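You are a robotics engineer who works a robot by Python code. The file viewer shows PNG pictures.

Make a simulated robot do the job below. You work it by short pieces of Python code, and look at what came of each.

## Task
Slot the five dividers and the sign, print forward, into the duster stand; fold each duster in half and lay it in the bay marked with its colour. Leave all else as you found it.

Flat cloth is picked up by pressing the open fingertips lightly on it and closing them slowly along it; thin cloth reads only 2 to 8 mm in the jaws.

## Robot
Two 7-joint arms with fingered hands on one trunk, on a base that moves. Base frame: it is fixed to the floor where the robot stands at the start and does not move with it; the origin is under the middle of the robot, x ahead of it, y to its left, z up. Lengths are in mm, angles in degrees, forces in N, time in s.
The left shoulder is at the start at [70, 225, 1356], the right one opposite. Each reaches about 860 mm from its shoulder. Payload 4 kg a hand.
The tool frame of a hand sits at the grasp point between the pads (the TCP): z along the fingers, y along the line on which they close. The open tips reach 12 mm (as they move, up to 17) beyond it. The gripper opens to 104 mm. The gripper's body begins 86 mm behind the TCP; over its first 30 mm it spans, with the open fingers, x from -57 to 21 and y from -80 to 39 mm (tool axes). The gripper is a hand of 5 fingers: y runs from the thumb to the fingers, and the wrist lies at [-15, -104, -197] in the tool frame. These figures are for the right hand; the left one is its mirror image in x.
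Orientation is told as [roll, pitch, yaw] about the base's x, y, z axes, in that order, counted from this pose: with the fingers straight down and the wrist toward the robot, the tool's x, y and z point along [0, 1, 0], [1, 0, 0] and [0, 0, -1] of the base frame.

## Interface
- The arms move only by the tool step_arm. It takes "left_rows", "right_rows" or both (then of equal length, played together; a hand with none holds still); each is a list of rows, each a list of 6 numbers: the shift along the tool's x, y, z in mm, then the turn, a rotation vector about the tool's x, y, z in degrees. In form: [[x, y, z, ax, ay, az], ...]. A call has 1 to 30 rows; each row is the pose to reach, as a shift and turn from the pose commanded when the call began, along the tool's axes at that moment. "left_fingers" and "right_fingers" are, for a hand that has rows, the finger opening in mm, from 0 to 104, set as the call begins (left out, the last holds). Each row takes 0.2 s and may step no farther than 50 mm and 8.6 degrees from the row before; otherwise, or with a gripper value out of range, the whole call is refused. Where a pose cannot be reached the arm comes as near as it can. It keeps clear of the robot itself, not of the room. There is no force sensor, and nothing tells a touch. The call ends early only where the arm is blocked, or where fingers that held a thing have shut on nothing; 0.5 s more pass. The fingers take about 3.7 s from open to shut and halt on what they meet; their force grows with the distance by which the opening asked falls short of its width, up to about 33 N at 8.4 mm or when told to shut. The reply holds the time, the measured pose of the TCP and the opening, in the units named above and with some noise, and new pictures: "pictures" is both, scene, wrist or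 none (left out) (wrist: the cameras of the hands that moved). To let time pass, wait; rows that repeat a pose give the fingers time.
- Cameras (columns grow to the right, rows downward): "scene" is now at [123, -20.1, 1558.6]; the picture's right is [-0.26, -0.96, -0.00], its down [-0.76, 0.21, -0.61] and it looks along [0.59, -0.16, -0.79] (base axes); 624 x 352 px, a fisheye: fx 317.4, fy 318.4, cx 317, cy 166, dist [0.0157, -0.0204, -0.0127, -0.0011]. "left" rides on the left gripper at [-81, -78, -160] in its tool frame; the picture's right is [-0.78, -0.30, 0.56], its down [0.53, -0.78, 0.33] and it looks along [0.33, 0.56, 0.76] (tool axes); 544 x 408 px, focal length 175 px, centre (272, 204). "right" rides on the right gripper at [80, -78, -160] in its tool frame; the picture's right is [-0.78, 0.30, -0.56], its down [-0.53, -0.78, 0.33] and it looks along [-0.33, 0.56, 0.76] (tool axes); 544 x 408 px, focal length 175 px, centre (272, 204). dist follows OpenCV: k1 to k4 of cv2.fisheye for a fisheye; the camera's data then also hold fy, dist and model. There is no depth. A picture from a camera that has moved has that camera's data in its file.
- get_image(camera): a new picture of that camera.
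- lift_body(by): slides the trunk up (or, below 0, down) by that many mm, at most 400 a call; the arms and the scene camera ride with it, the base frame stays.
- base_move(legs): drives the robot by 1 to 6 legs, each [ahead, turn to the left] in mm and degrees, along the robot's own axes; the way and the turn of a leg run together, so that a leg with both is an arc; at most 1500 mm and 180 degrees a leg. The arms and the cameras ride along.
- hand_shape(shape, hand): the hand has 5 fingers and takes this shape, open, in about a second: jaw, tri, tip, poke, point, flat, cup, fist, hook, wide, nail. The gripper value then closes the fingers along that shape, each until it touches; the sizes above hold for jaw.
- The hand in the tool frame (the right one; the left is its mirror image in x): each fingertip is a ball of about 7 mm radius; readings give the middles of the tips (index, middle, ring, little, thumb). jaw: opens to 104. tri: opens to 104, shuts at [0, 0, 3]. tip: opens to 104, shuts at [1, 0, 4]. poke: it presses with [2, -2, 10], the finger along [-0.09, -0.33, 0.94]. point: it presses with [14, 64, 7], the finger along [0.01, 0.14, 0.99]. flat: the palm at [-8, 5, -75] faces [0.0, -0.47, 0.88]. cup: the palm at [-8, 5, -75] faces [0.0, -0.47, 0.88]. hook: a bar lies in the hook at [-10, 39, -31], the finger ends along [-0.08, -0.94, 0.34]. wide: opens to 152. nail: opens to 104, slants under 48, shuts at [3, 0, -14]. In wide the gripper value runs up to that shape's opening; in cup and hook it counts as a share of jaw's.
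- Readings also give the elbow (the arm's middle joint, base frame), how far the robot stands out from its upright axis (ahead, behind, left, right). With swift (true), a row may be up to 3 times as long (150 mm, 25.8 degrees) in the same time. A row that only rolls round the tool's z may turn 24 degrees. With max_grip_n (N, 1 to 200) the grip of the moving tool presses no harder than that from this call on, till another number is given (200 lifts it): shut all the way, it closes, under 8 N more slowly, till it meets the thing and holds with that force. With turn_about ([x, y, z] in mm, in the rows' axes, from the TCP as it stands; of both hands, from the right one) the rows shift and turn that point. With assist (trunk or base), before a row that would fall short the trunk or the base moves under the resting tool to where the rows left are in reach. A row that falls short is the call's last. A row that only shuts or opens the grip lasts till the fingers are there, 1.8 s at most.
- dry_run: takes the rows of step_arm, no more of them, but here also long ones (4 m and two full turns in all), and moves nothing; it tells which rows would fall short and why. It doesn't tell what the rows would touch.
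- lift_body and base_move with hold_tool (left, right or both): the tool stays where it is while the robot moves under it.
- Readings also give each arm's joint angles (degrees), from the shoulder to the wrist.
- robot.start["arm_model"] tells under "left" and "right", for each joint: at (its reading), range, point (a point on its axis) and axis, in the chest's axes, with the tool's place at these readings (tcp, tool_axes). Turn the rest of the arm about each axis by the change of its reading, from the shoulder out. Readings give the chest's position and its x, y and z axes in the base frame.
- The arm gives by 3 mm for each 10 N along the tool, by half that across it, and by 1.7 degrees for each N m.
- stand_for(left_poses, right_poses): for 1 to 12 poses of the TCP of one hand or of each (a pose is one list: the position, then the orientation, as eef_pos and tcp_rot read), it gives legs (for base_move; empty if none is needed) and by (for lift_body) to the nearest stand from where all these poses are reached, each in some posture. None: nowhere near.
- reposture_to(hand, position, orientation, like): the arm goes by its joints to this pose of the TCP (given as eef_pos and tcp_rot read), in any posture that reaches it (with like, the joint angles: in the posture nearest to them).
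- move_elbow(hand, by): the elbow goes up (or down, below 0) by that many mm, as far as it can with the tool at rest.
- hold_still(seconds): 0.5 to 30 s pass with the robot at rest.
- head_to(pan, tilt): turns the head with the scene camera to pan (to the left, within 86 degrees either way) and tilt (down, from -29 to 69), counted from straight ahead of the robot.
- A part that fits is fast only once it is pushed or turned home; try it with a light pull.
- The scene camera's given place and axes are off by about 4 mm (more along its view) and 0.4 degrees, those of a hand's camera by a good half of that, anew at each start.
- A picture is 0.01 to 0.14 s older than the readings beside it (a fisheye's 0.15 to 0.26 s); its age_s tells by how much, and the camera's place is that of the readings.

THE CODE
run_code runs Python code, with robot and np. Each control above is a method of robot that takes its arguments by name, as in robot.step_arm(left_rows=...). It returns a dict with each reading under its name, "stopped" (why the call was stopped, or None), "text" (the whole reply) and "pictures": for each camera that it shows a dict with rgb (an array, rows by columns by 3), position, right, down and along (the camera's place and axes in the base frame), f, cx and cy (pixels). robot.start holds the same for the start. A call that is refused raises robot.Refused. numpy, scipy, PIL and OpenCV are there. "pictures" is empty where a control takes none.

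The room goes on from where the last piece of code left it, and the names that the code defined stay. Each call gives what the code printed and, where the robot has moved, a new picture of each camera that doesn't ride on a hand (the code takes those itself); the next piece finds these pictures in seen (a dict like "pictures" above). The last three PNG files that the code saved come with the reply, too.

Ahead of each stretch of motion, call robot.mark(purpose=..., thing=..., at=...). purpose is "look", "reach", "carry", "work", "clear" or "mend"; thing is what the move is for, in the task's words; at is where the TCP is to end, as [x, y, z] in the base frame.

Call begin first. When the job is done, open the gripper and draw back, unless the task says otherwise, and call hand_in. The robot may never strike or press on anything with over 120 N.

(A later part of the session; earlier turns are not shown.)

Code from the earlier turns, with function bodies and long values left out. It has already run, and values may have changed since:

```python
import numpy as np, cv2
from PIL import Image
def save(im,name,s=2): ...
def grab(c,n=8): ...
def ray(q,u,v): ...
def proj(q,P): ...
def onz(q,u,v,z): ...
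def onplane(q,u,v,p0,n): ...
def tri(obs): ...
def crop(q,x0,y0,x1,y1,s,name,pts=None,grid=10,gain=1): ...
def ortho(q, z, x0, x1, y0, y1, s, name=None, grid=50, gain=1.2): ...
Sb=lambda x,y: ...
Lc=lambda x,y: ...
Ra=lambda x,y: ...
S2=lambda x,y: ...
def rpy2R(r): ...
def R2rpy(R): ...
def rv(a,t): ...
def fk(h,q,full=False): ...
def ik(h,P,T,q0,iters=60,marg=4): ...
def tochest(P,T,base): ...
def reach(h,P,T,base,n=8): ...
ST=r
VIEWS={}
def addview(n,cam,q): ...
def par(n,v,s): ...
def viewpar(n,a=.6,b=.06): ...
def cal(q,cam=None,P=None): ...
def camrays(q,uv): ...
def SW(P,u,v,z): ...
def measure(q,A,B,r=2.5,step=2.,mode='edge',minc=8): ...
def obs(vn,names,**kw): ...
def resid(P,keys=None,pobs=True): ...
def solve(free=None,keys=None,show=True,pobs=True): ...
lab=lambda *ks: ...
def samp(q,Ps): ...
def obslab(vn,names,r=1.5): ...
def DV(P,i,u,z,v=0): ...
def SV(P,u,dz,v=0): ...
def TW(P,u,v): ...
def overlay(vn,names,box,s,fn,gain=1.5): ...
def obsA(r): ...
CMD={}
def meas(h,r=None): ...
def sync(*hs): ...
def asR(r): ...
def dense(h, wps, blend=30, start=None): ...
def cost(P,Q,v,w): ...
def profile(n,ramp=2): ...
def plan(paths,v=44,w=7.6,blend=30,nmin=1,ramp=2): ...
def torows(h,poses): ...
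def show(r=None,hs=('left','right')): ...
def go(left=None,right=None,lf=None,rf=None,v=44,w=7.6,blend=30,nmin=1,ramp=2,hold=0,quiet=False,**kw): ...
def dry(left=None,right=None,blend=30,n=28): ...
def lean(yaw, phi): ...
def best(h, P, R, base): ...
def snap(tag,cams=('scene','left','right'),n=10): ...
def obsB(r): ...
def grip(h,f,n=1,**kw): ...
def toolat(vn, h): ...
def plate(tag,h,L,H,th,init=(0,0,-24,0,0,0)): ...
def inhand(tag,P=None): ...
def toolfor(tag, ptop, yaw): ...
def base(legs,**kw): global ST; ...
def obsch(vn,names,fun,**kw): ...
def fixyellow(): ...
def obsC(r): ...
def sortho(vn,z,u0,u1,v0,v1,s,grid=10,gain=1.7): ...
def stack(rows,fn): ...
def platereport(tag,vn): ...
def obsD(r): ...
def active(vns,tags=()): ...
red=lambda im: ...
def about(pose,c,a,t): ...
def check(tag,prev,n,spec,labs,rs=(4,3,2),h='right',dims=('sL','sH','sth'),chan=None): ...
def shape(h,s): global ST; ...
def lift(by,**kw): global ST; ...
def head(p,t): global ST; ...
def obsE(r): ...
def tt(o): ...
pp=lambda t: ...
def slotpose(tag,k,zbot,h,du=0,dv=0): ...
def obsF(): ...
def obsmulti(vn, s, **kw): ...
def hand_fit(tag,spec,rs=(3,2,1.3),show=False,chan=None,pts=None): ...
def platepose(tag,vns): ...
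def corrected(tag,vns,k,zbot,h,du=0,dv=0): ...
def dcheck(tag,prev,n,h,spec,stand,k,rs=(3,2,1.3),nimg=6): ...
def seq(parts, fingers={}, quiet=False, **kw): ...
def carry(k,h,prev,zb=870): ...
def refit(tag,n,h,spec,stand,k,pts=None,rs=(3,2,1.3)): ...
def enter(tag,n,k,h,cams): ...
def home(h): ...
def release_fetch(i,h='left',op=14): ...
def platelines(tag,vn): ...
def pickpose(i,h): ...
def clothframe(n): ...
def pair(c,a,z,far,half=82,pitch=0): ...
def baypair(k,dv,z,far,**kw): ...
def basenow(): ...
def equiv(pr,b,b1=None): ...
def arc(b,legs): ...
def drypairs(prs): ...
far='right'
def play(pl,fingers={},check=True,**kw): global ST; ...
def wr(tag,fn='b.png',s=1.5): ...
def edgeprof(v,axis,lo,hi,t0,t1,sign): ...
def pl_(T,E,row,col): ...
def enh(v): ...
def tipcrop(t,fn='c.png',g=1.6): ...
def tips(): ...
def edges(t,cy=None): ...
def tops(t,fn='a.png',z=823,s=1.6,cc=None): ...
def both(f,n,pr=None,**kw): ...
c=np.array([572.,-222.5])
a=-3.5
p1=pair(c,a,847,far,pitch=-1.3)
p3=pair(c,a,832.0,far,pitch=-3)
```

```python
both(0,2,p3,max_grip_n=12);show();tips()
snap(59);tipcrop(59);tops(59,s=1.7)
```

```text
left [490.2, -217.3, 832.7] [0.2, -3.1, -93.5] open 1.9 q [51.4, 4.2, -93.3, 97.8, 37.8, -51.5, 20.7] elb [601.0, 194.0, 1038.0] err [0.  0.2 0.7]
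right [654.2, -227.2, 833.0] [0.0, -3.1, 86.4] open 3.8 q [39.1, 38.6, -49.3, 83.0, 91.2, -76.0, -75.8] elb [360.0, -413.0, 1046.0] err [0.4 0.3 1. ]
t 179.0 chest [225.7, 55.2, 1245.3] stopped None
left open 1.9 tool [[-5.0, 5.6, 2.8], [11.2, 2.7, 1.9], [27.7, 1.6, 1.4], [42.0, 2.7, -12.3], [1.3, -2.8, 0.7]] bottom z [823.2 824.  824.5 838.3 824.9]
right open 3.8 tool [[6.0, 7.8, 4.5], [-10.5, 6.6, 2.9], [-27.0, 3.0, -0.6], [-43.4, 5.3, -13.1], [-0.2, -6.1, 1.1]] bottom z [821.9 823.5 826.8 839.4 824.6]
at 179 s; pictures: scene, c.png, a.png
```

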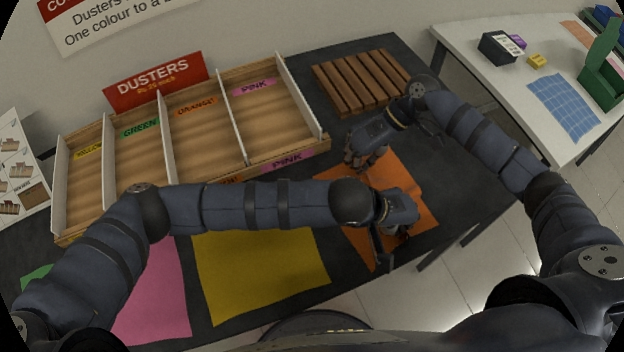

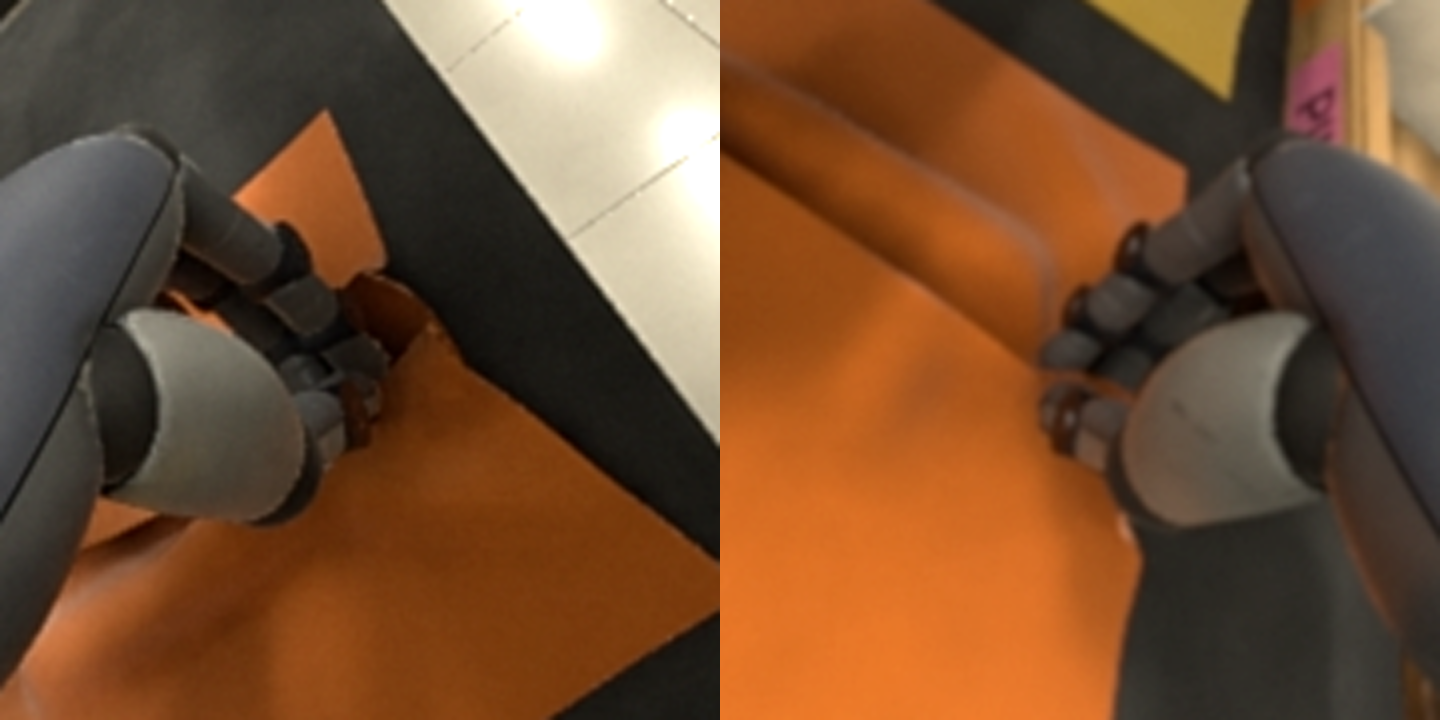

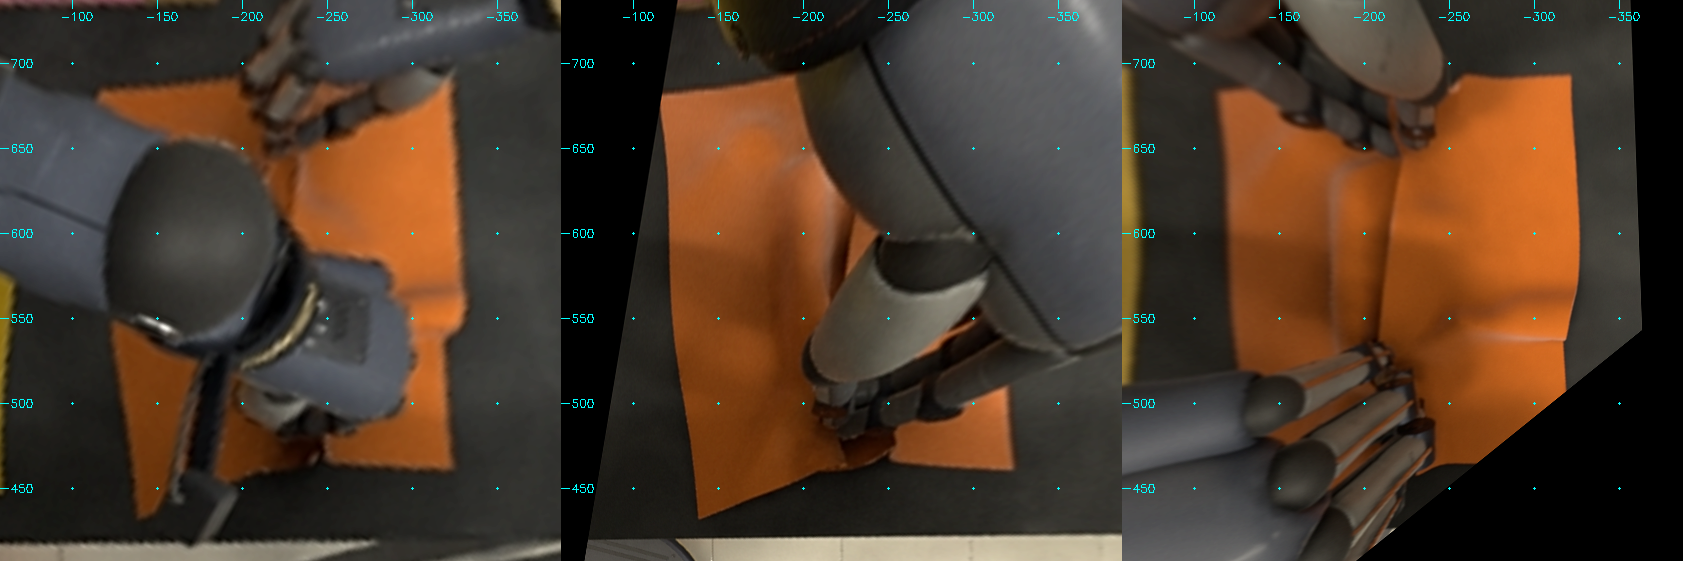

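```python
p=pair(c,a,858,far,pitch=-2)
robot.mark(purpose='work',thing='orange duster',at=p['right'][0].round(0).tolist())
try: go(left=[p['left']],right=[p['right']],v=9,ramp=1)
except RuntimeError as e: print(e)
tips();snap(60);wr(60);tops(60,s=1.7);tipcrop(60)
```

```text
left [490.2, -217.4, 857.8] [0.0, -1.9, -93.5] open 1.1 q [53.8, 3.5, -91.8, 100.2, 40.4, -55.8, 21.5] elb [608.0, 188.0, 1050.0] err [ 0.   0.1 -0.2]
right [653.7, -227.2, 857.9] [-0.2, -2.1, 86.4] open 2.3 q [40.6, 40.0, -48.9, 86.8, 91.0, -77.7, -72.0] elb [361.0, -420.0, 1054.0] err [-0.1  0.3 -0.1]
t 180.4 chest [226.1, 55.1, 1245.3] stopped None
left open 1.1 tool [[-5.6, 5.0, 3.9], [10.1, 3.6, 3.3], [28.1, 2.8, -0.1], [42.2, 6.5, -11.4], [-0.1, -3.4, 0.8]] bottom z [847.1 847.6 851.  862.4 849.9]
right open 2.3 tool [[6.0, 7.8, 4.5], [-11.3, 6.2, 3.9], [-27.1, 1.1, -0.5], [-42.8, 4.0, -11.8], [0.5, -5.5, 2.9]] bottom z [846.7 847.3 851.5 863.  847.8]
at 180 s; pictures: scene, b.png, a.png, c.png
```

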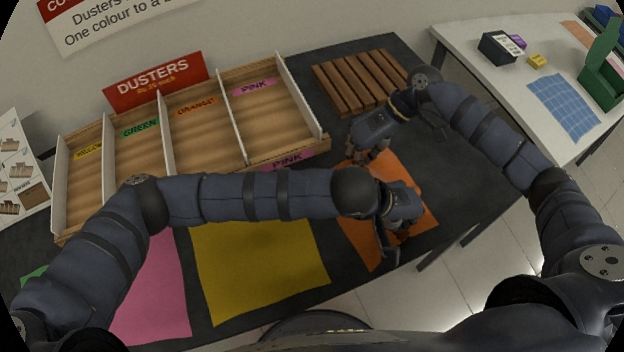

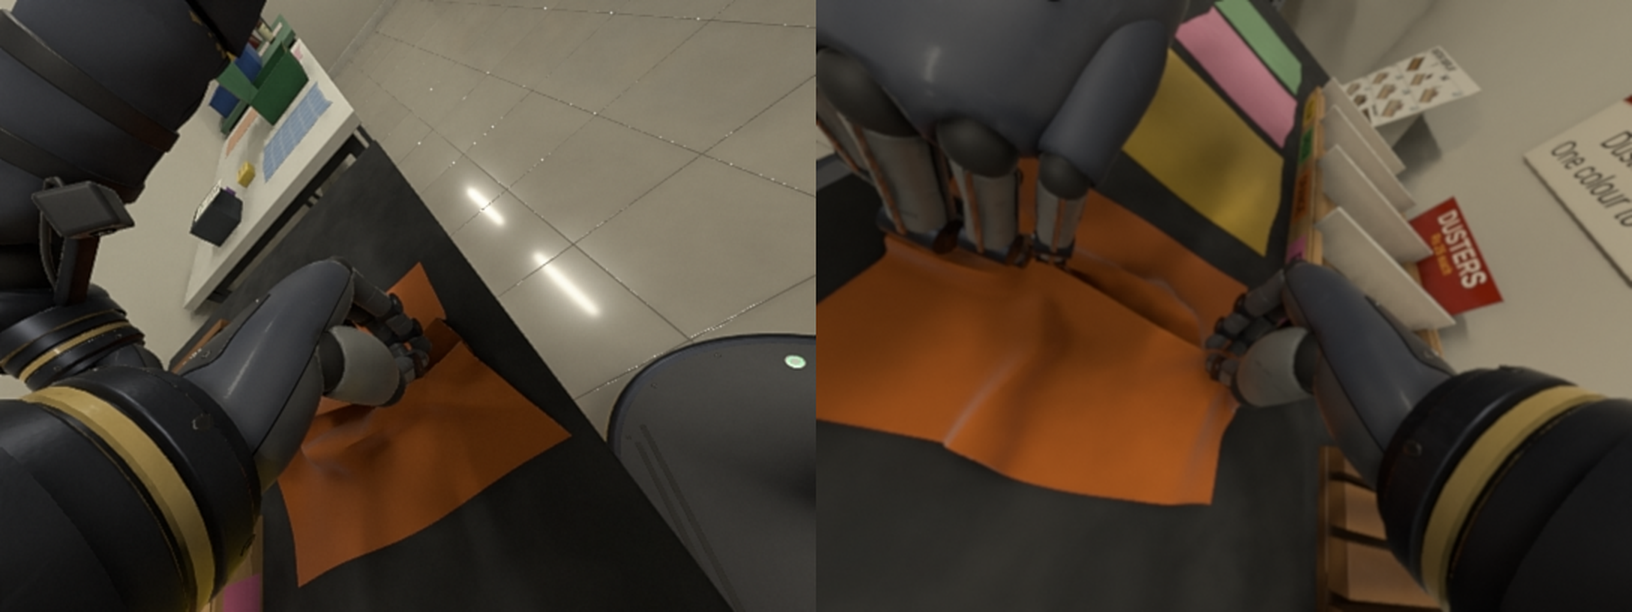

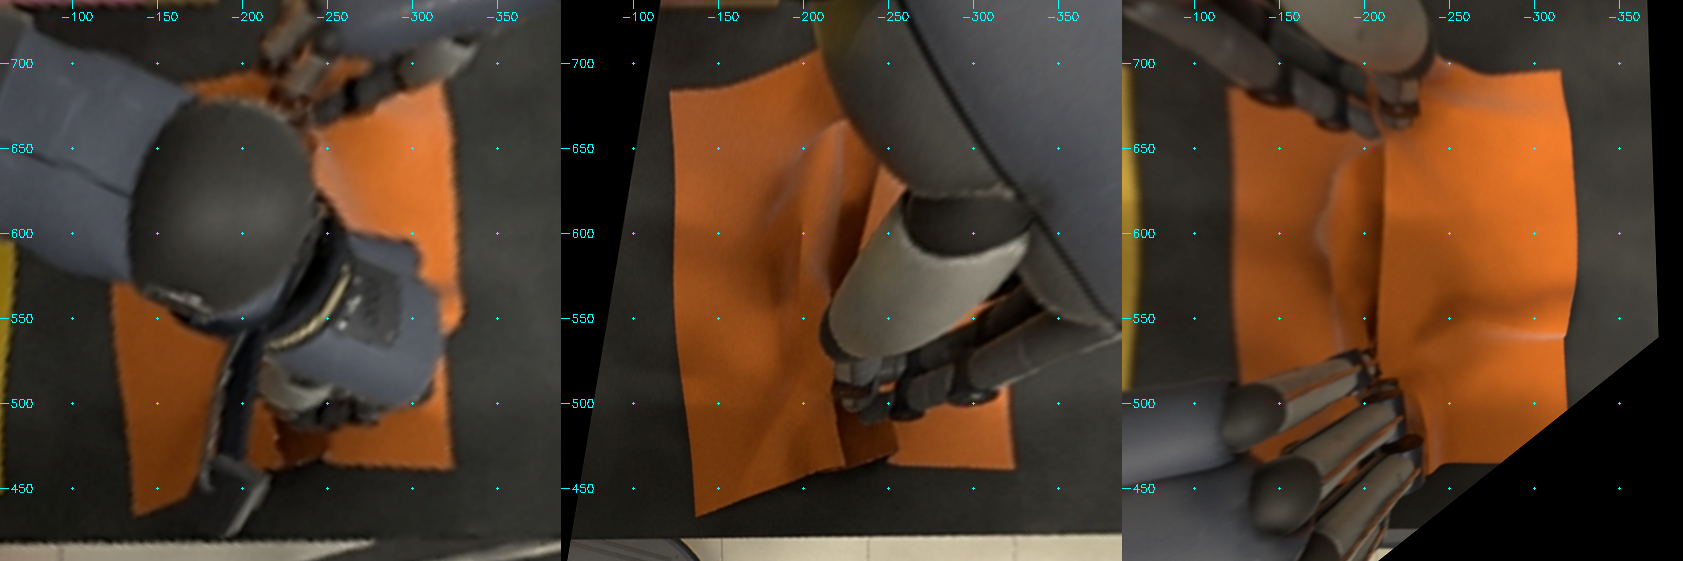

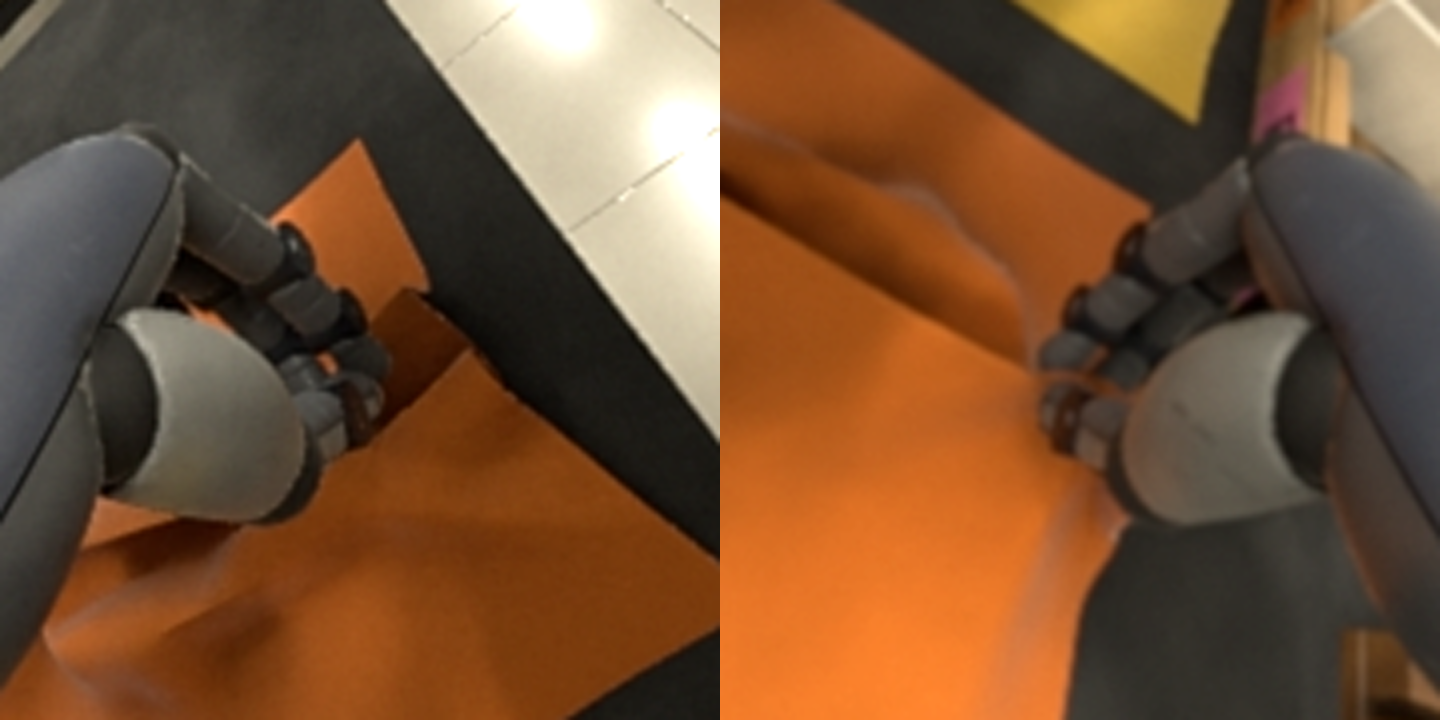

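```python
robot.mark(purpose='mend',thing='orange duster',at=[492,-236,835])
Rl=CMD['left'][1]
go(left=[([491,-224,878],None),([492,-234,880],None)],right=[(CMD['right'][0]+[0,0,22],None)],lf=40,v=8,nmin=6,ramp=2)
tips();snap(61);wr(61);tops(61,s=1.7);tipcrop(61)
```

```text
left [492.4, -234.1, 880.7] [0.0, -1.9, -93.5] open 37.9 q [55.9, 0.7, -89.9, 98.8, 43.0, -57.8, 21.2] elb [611.0, 170.0, 1060.0] err [ 0.4 -0.1  0.7]
right [653.6, -227.9, 880.4] [-0.3, -2.1, 86.4] open 2.3 q [42.0, 40.9, -48.0, 89.1, 91.8, -79.4, -69.6] elb [362.0, -424.0, 1062.0] err [-0.2 -0.4  0.4]
t 182.0 chest [225.9, 55.1, 1245.3] stopped None
left open 37.9 tool [[-6.0, 26.7, 4.1], [11.1, 26.0, 4.1], [26.9, 27.0, 0.2], [42.3, 28.6, -11.8], [-0.4, -27.6, 3.0]] bottom z [870.5 870.5 874.4 886.4 869.8]
right open 2.3 tool [[6.0, 6.6, 3.2], [-11.3, 6.2, 3.9], [-27.1, 1.1, -0.5], [-42.8, 4.0, -11.8], [0.5, -5.5, 2.9]] bottom z [870.4 869.8 874.1 885.6 870.3]
at 182 s; pictures: scene, b.png, a.png, c.png
```

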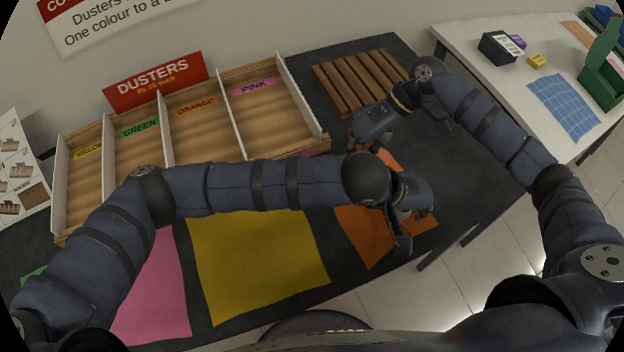

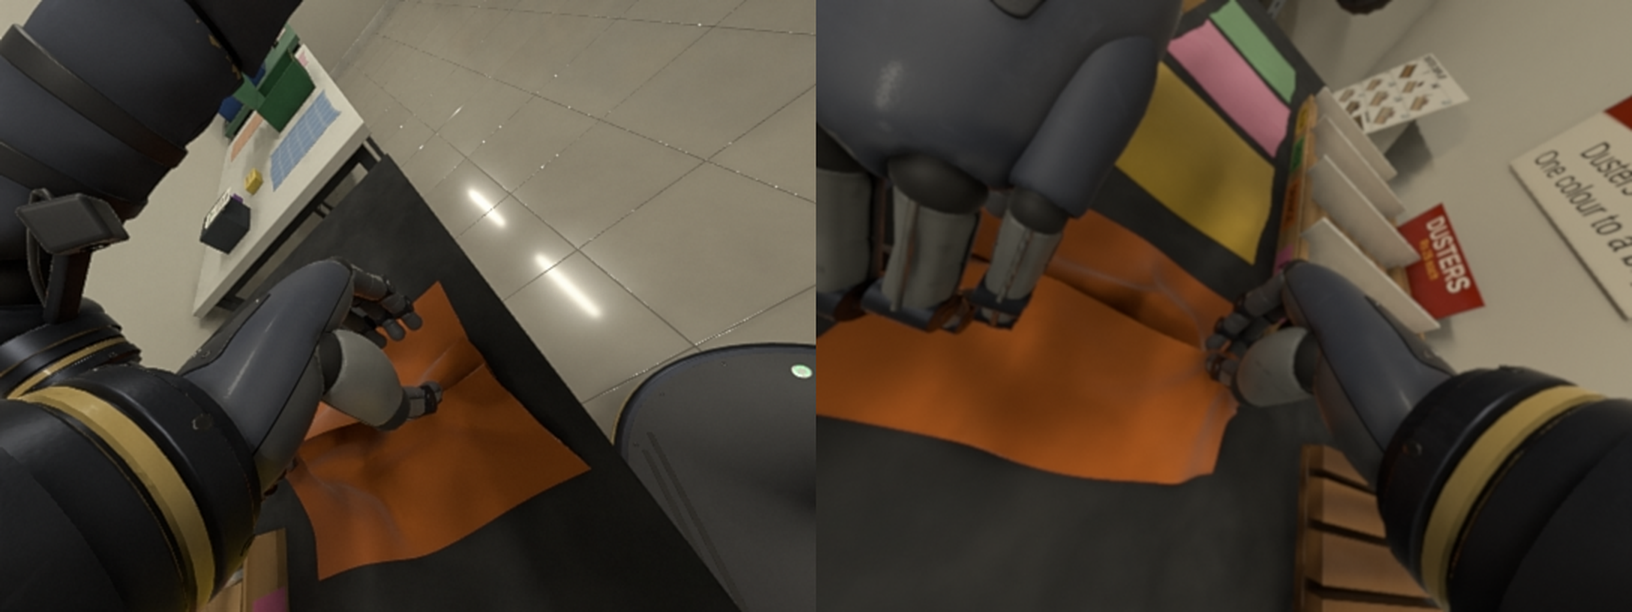

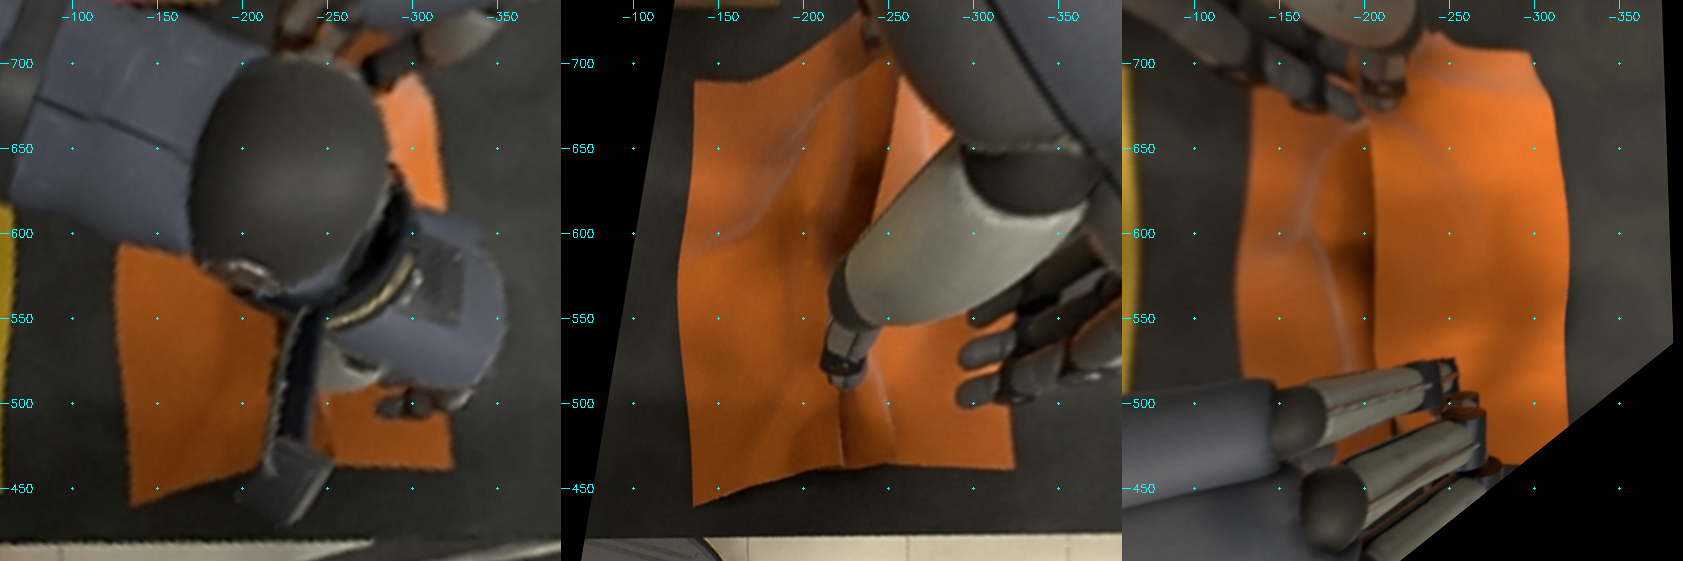

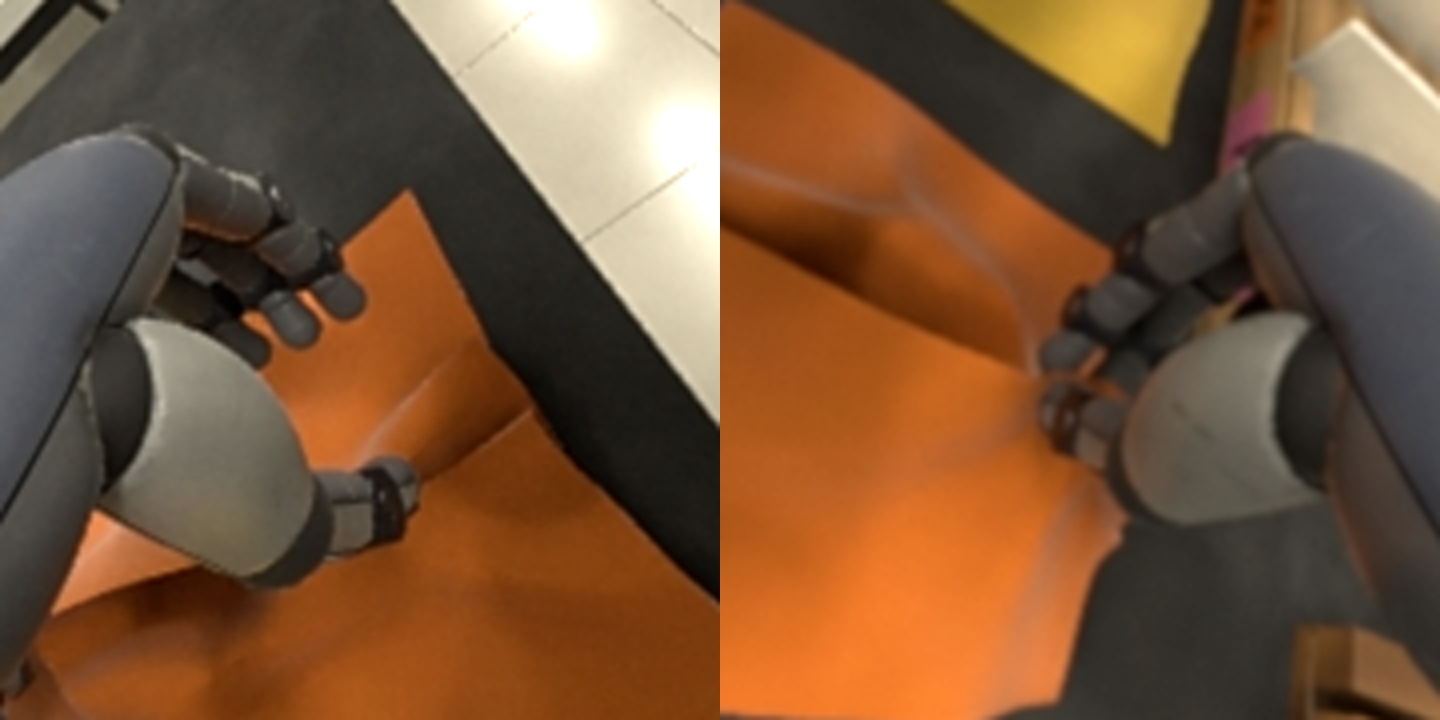

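```python
def zo(v,x0,x1,y0,y1,s,g=2.2,z=823): return ortho(cal(VIEWS[v]),z,x0,x1,y0,y1,s,grid=10,gain=g)
Image.fromarray(np.vstack([np.hstack([zo('L48',440,500,-280,-180,6),zo('L50',440,500,-280,-180,6)]),np.hstack([zo('L57',440,500,-280,-180,6),zo('L58',440,500,-280,-180,6)]),np.hstack([zo('L60',440,500,-280,-180,6),zo('L61',440,500,-280,-180,6)])])).save('a.png')
for v in('L61','R61','S61'):print(v,cal(VIEWS[v])['position'].round(0))
```

```text
L61 [ 419. -148. 1038.]
R61 [ 566. -305. 1038.]
S61 [ 338.   14. 1443.]
at 182 s; pictures: a.png
```

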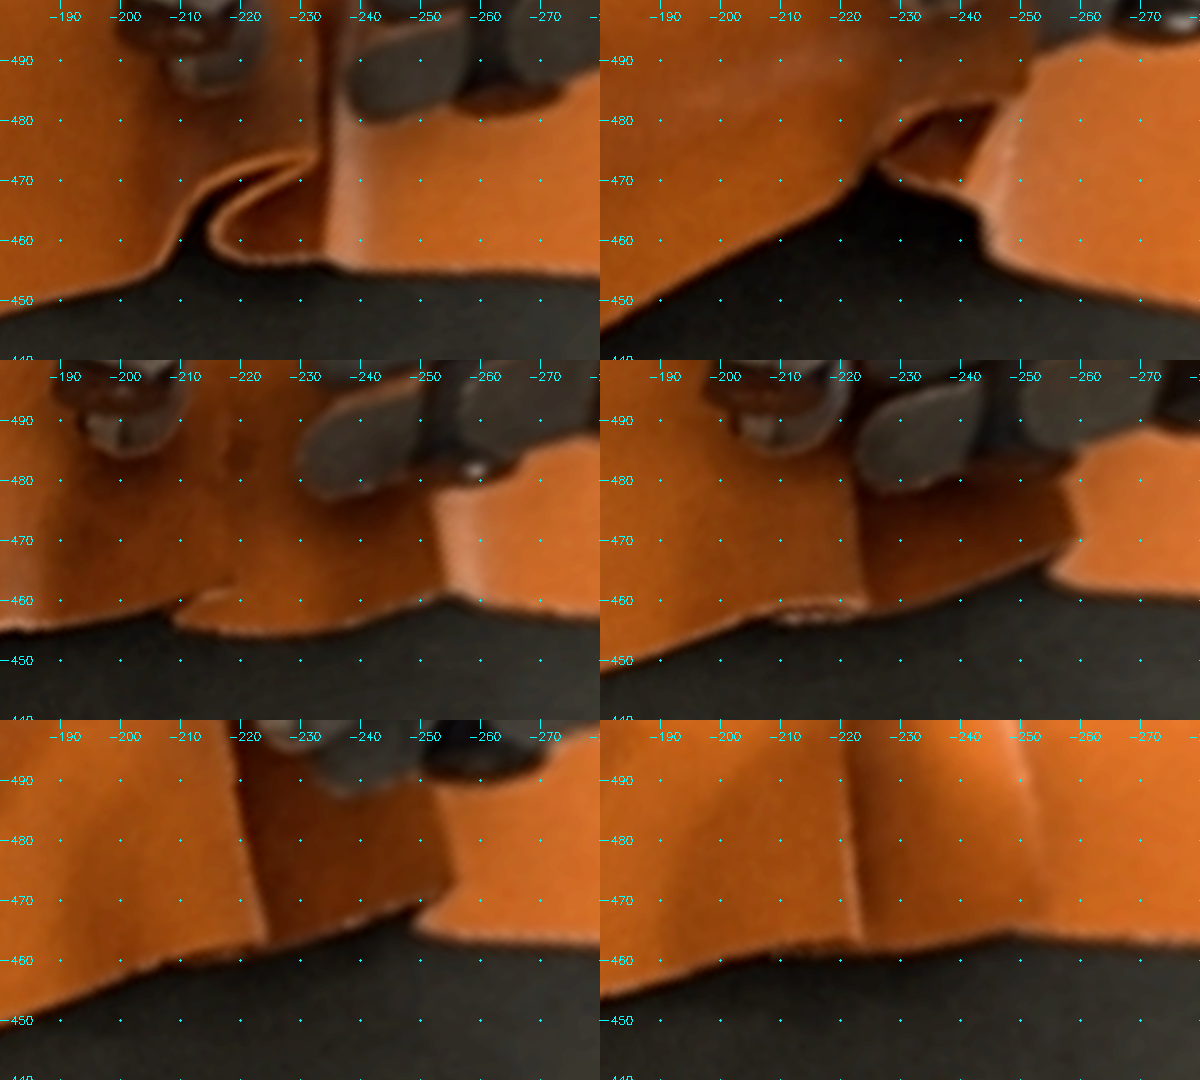

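```python
def tipTCP(h,R,tipw,i=4,T=None):
    T=np.array(ST[h+'_fingertips'][i]) if T is None else np.array(T)
    return np.array(tipw,float)-R@T
Rs=pair(c,a,0,far,pitch=-11)['left'][1];Rv=pair(c,a,0,far,pitch=-1.5)['left'][1]
P0=tipTCP('left',Rs,[487,-162,821.6+7]);print(P0)
robot.mark(purpose='mend',thing='orange duster',at=(P0+[0,38,0]).round(0).tolist())
seq([({'left':[(P0+[0,-8,32],Rs),(P0+[0,0,8],None)]},dict(v=22,ramp=1,blend=15)),({'left':[(P0,None)]},dict(v=4,ramp=1)),({'left':[(P0+[0,0,-.1],None)]},dict(v=4,ramp=1)),({'left':[(P0+[0,38,0],None)]},dict(v=6,ramp=1))])
tips();snap(62);tops(62,s=1.7);tipcrop(62)
```

```text
[ 485.78021715 -188.49543665  836.81120982]
left [485.9, -150.7, 838.0] [0.1, -11.0, -93.4] open 40.6 q [46.0, 19.7, -92.8, 112.6, 28.7, -44.4, 22.1] elb [595.0, 287.0, 1025.0] err [ 0.1 -0.2  1.2]
t 185.4 chest [225.9, 55.1, 1246.0] stopped None
left open 40.6 tool [[-6.0, 26.7, 4.1], [11.1, 26.0, 4.1], [26.9, 27.0, 0.2], [42.3, 28.6, -11.8], [-0.4, -27.6, 3.0]] bottom z [832.1 832.  836.  848.1 822.8]
right open 2.3 tool [[6.3, 7.7, 4.5], [-11.3, 6.2, 3.9], [-27.1, 1.1, -0.5], [-42.8, 4.0, -11.8], [0.5, -5.5, 2.9]] bottom z [869.  869.6 873.8 885.3 870.1]
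at 185 s; pictures: scene, a.png, c.png
```

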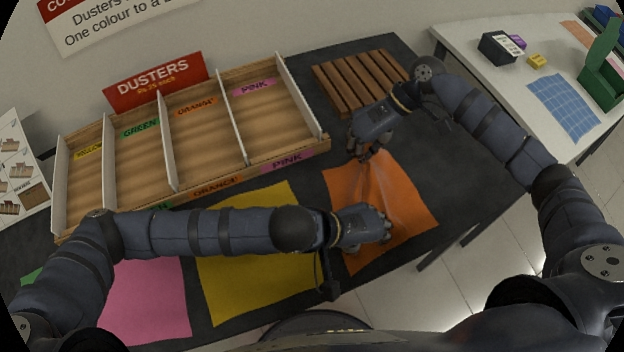

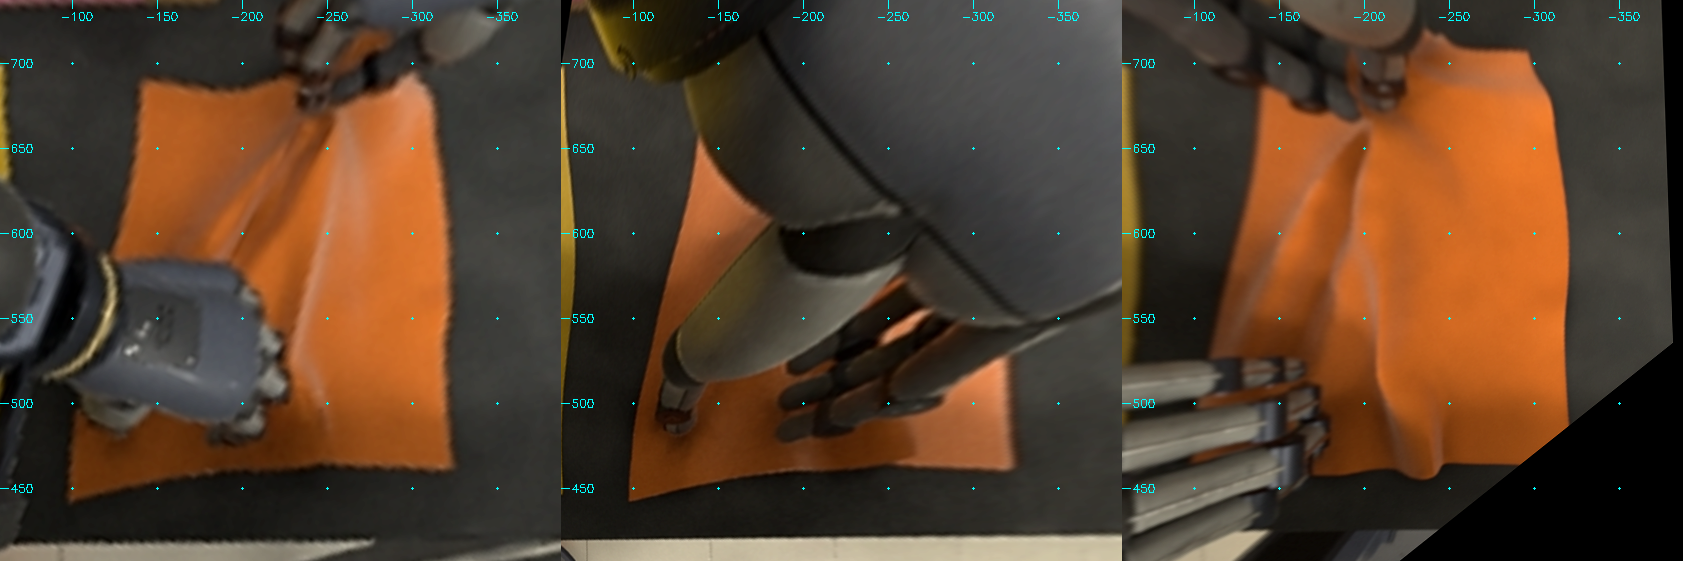

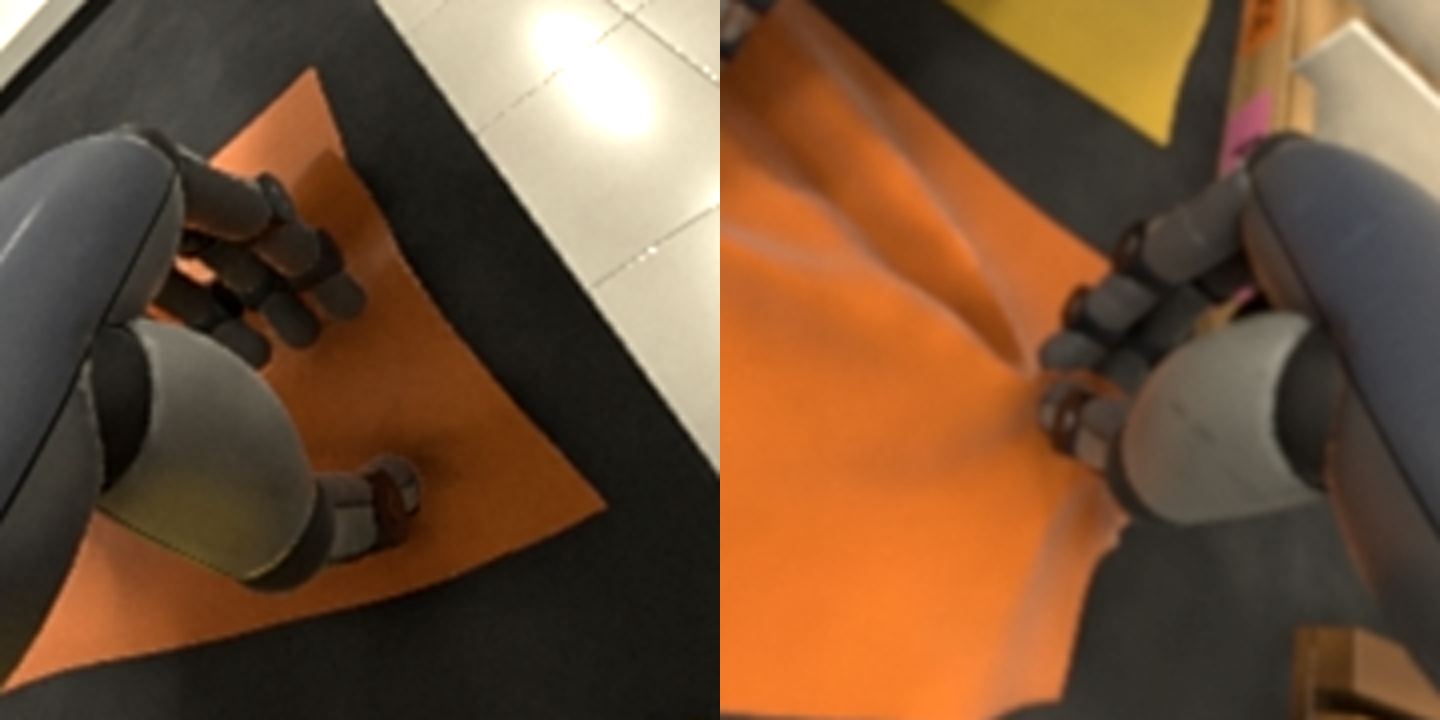

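```python
Pg=np.array([489.,-227.,832.2])
robot.mark(purpose='mend',thing='orange duster',at=Pg.round(0).tolist())
P=CMD['left'][0]
seq([({'left':[(P+[0,-3,28],None),(Pg+[0,4,38],Rv),(Pg+[0,0,8],None)]},dict(v=24,ramp=1,blend=18)),({'left':[(Pg,None)]},dict(v=4,ramp=1))],fingers={'left':46})
tips();snap(63)
play({'left':[CMD['left']]*4},{'left':20},max_grip_n=6);show(hs=('left',));tips()
snap(64);tipcrop(64)
Image.fromarray(np.vstack([np.hstack([ortho(cal(VIEWS[v+str(t)]),823,410,740,-390,-60,1.6,gain=1.5) for v in'SLR']) for t in(63,64)])).save('a.png')
```

```text
left [489.2, -227.2, 833.6] [-0.1, -1.3, -93.4] open 45.1 q [52.3, 1.5, -93.2, 95.1, 39.8, -53.1, 20.3] elb [600.0, 178.0, 1042.0] err [ 0.2 -0.2  1.4]
t 187.4 chest [226.0, 55.3, 1245.2] stopped None
left open 45.1 tool [[-6.4, 30.1, 4.1], [11.5, 29.7, 4.0], [26.6, 29.9, -0.5], [43.2, 31.7, -11.9], [-0.5, -30.9, 3.4]] bottom z [823.2 823.3 827.7 839.1 822.5]
right open 2.8 tool [[6.3, 7.7, 4.5], [-11.3, 6.2, 3.9], [-27.1, 1.1, -0.5], [-42.8, 4.0, -11.8], [-0.1, -5.8, 0.6]] bottom z [869.1 869.7 873.9 885.4 872.5]
left [489.2, -227.4, 832.7] [-0.1, -1.4, -93.4] open 14.6 q [52.2, 1.5, -93.3, 95.1, 39.7, -53.0, 20.3] elb [600.0, 178.0, 1042.0] err [ 0.2 -0.4  0.5]
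t 189.3 chest [226.0, 55.1, 1245.2] stopped None
left open 14.6 tool [[-5.8, 10.3, 3.5], [11.1, 12.0, 3.5], [27.9, 6.9, 1.9], [43.3, 9.1, -12.1], [0.2, -14.7, 1.5]] bottom z [822.5 822.5 823.9 837.9 823.8]
right open 2.8 tool [[6.3, 7.7, 4.5], [-11.3, 6.2, 3.9], [-27.1, 1.1, -0.5], [-42.8, 4.0, -11.8], [-0.1, -5.8, 0.6]] bottom z [869.  869.6 873.8 885.3 872.4]
at 189 s; pictures: scene, c.png, a.png
```

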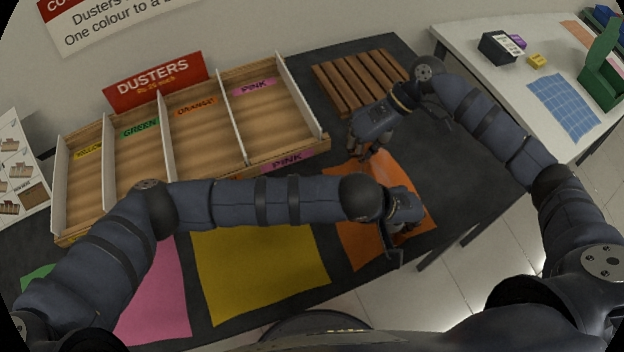

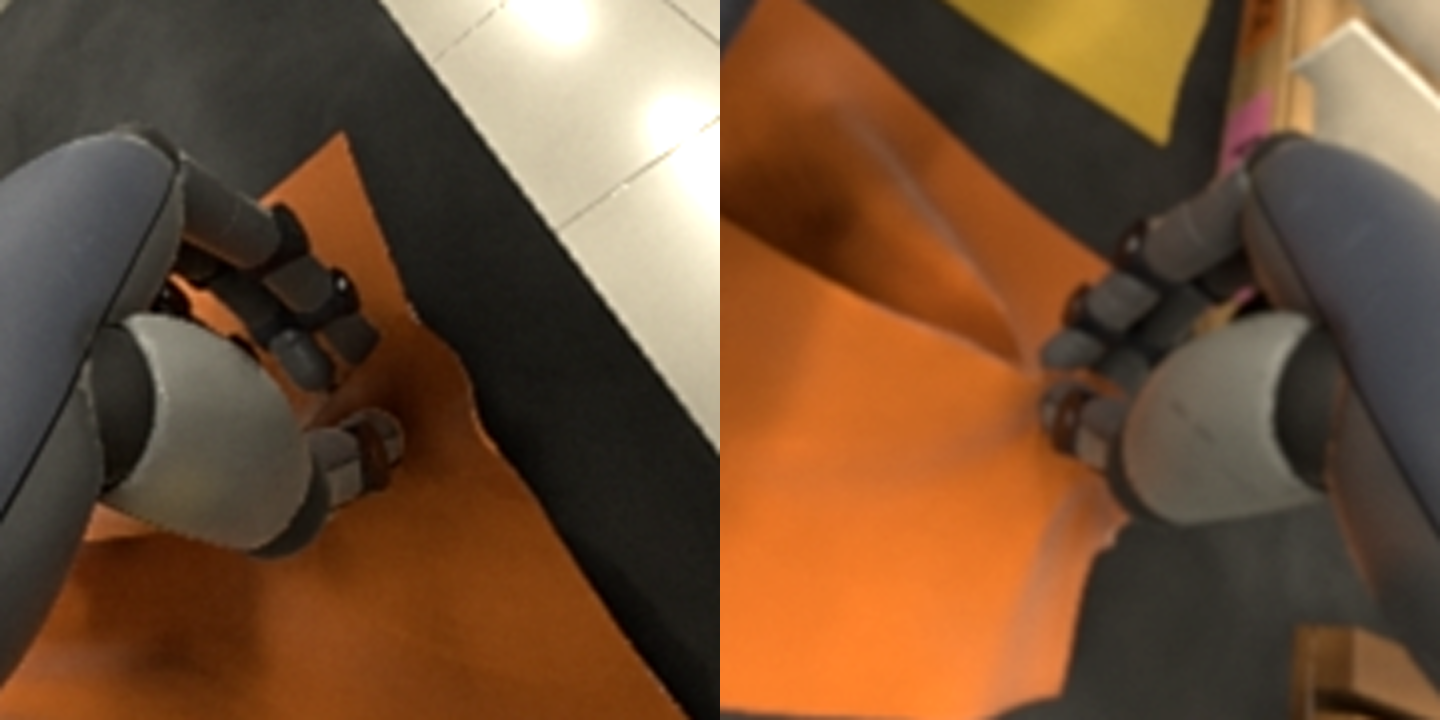

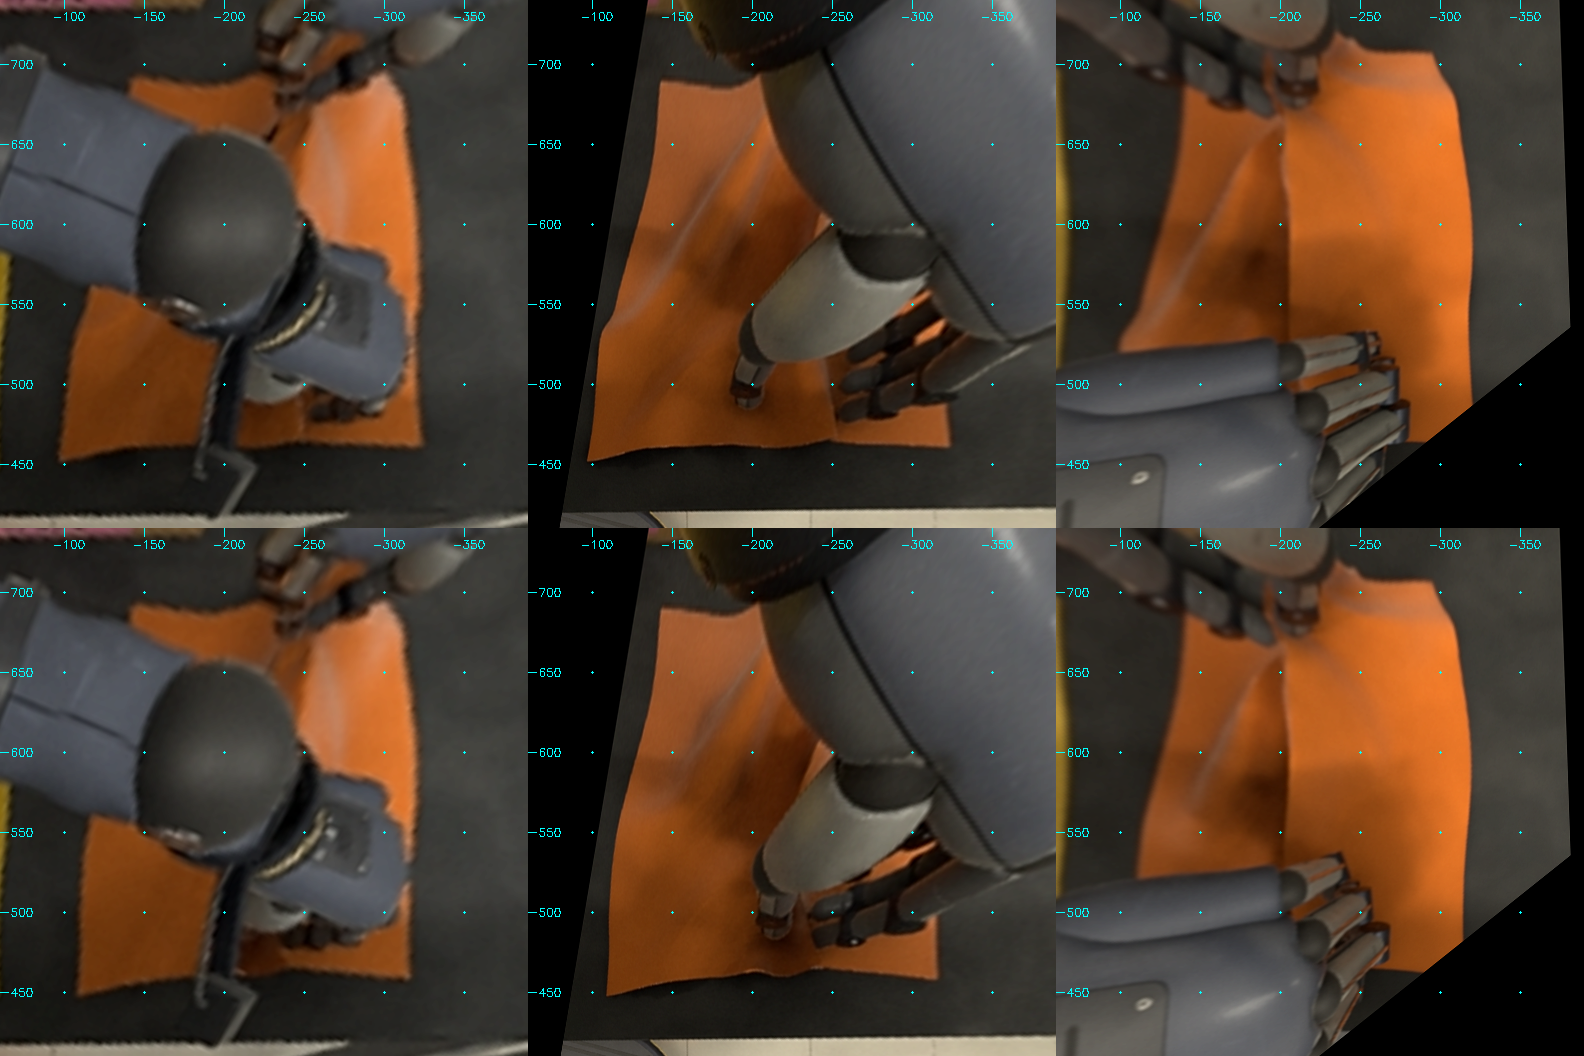

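```python
try: play({'left':[CMD['left']]*3},{'left':0},max_grip_n=12)
except RuntimeError as e: print(e)
tips();snap(65);tipcrop(65,'b.png')
print(ST['left_opening'])
```

```text
left open 6.4 tool [[-6.4, 7.5, 2.9], [11.3, 7.7, 4.3], [27.9, 3.3, 0.9], [42.6, 4.2, -11.4], [-0.9, -8.0, 1.0]] bottom z [823.8 822.4 825.6 837.9 825.3]
right open 2.8 tool [[6.3, 7.7, 4.5], [-11.3, 6.2, 3.9], [-27.1, 1.1, -0.5], [-42.8, 4.0, -11.8], [-0.1, -5.8, 0.6]] bottom z [869.1 869.7 874.  885.5 872.5]
6.4
at 191 s; pictures: scene, b.png
```

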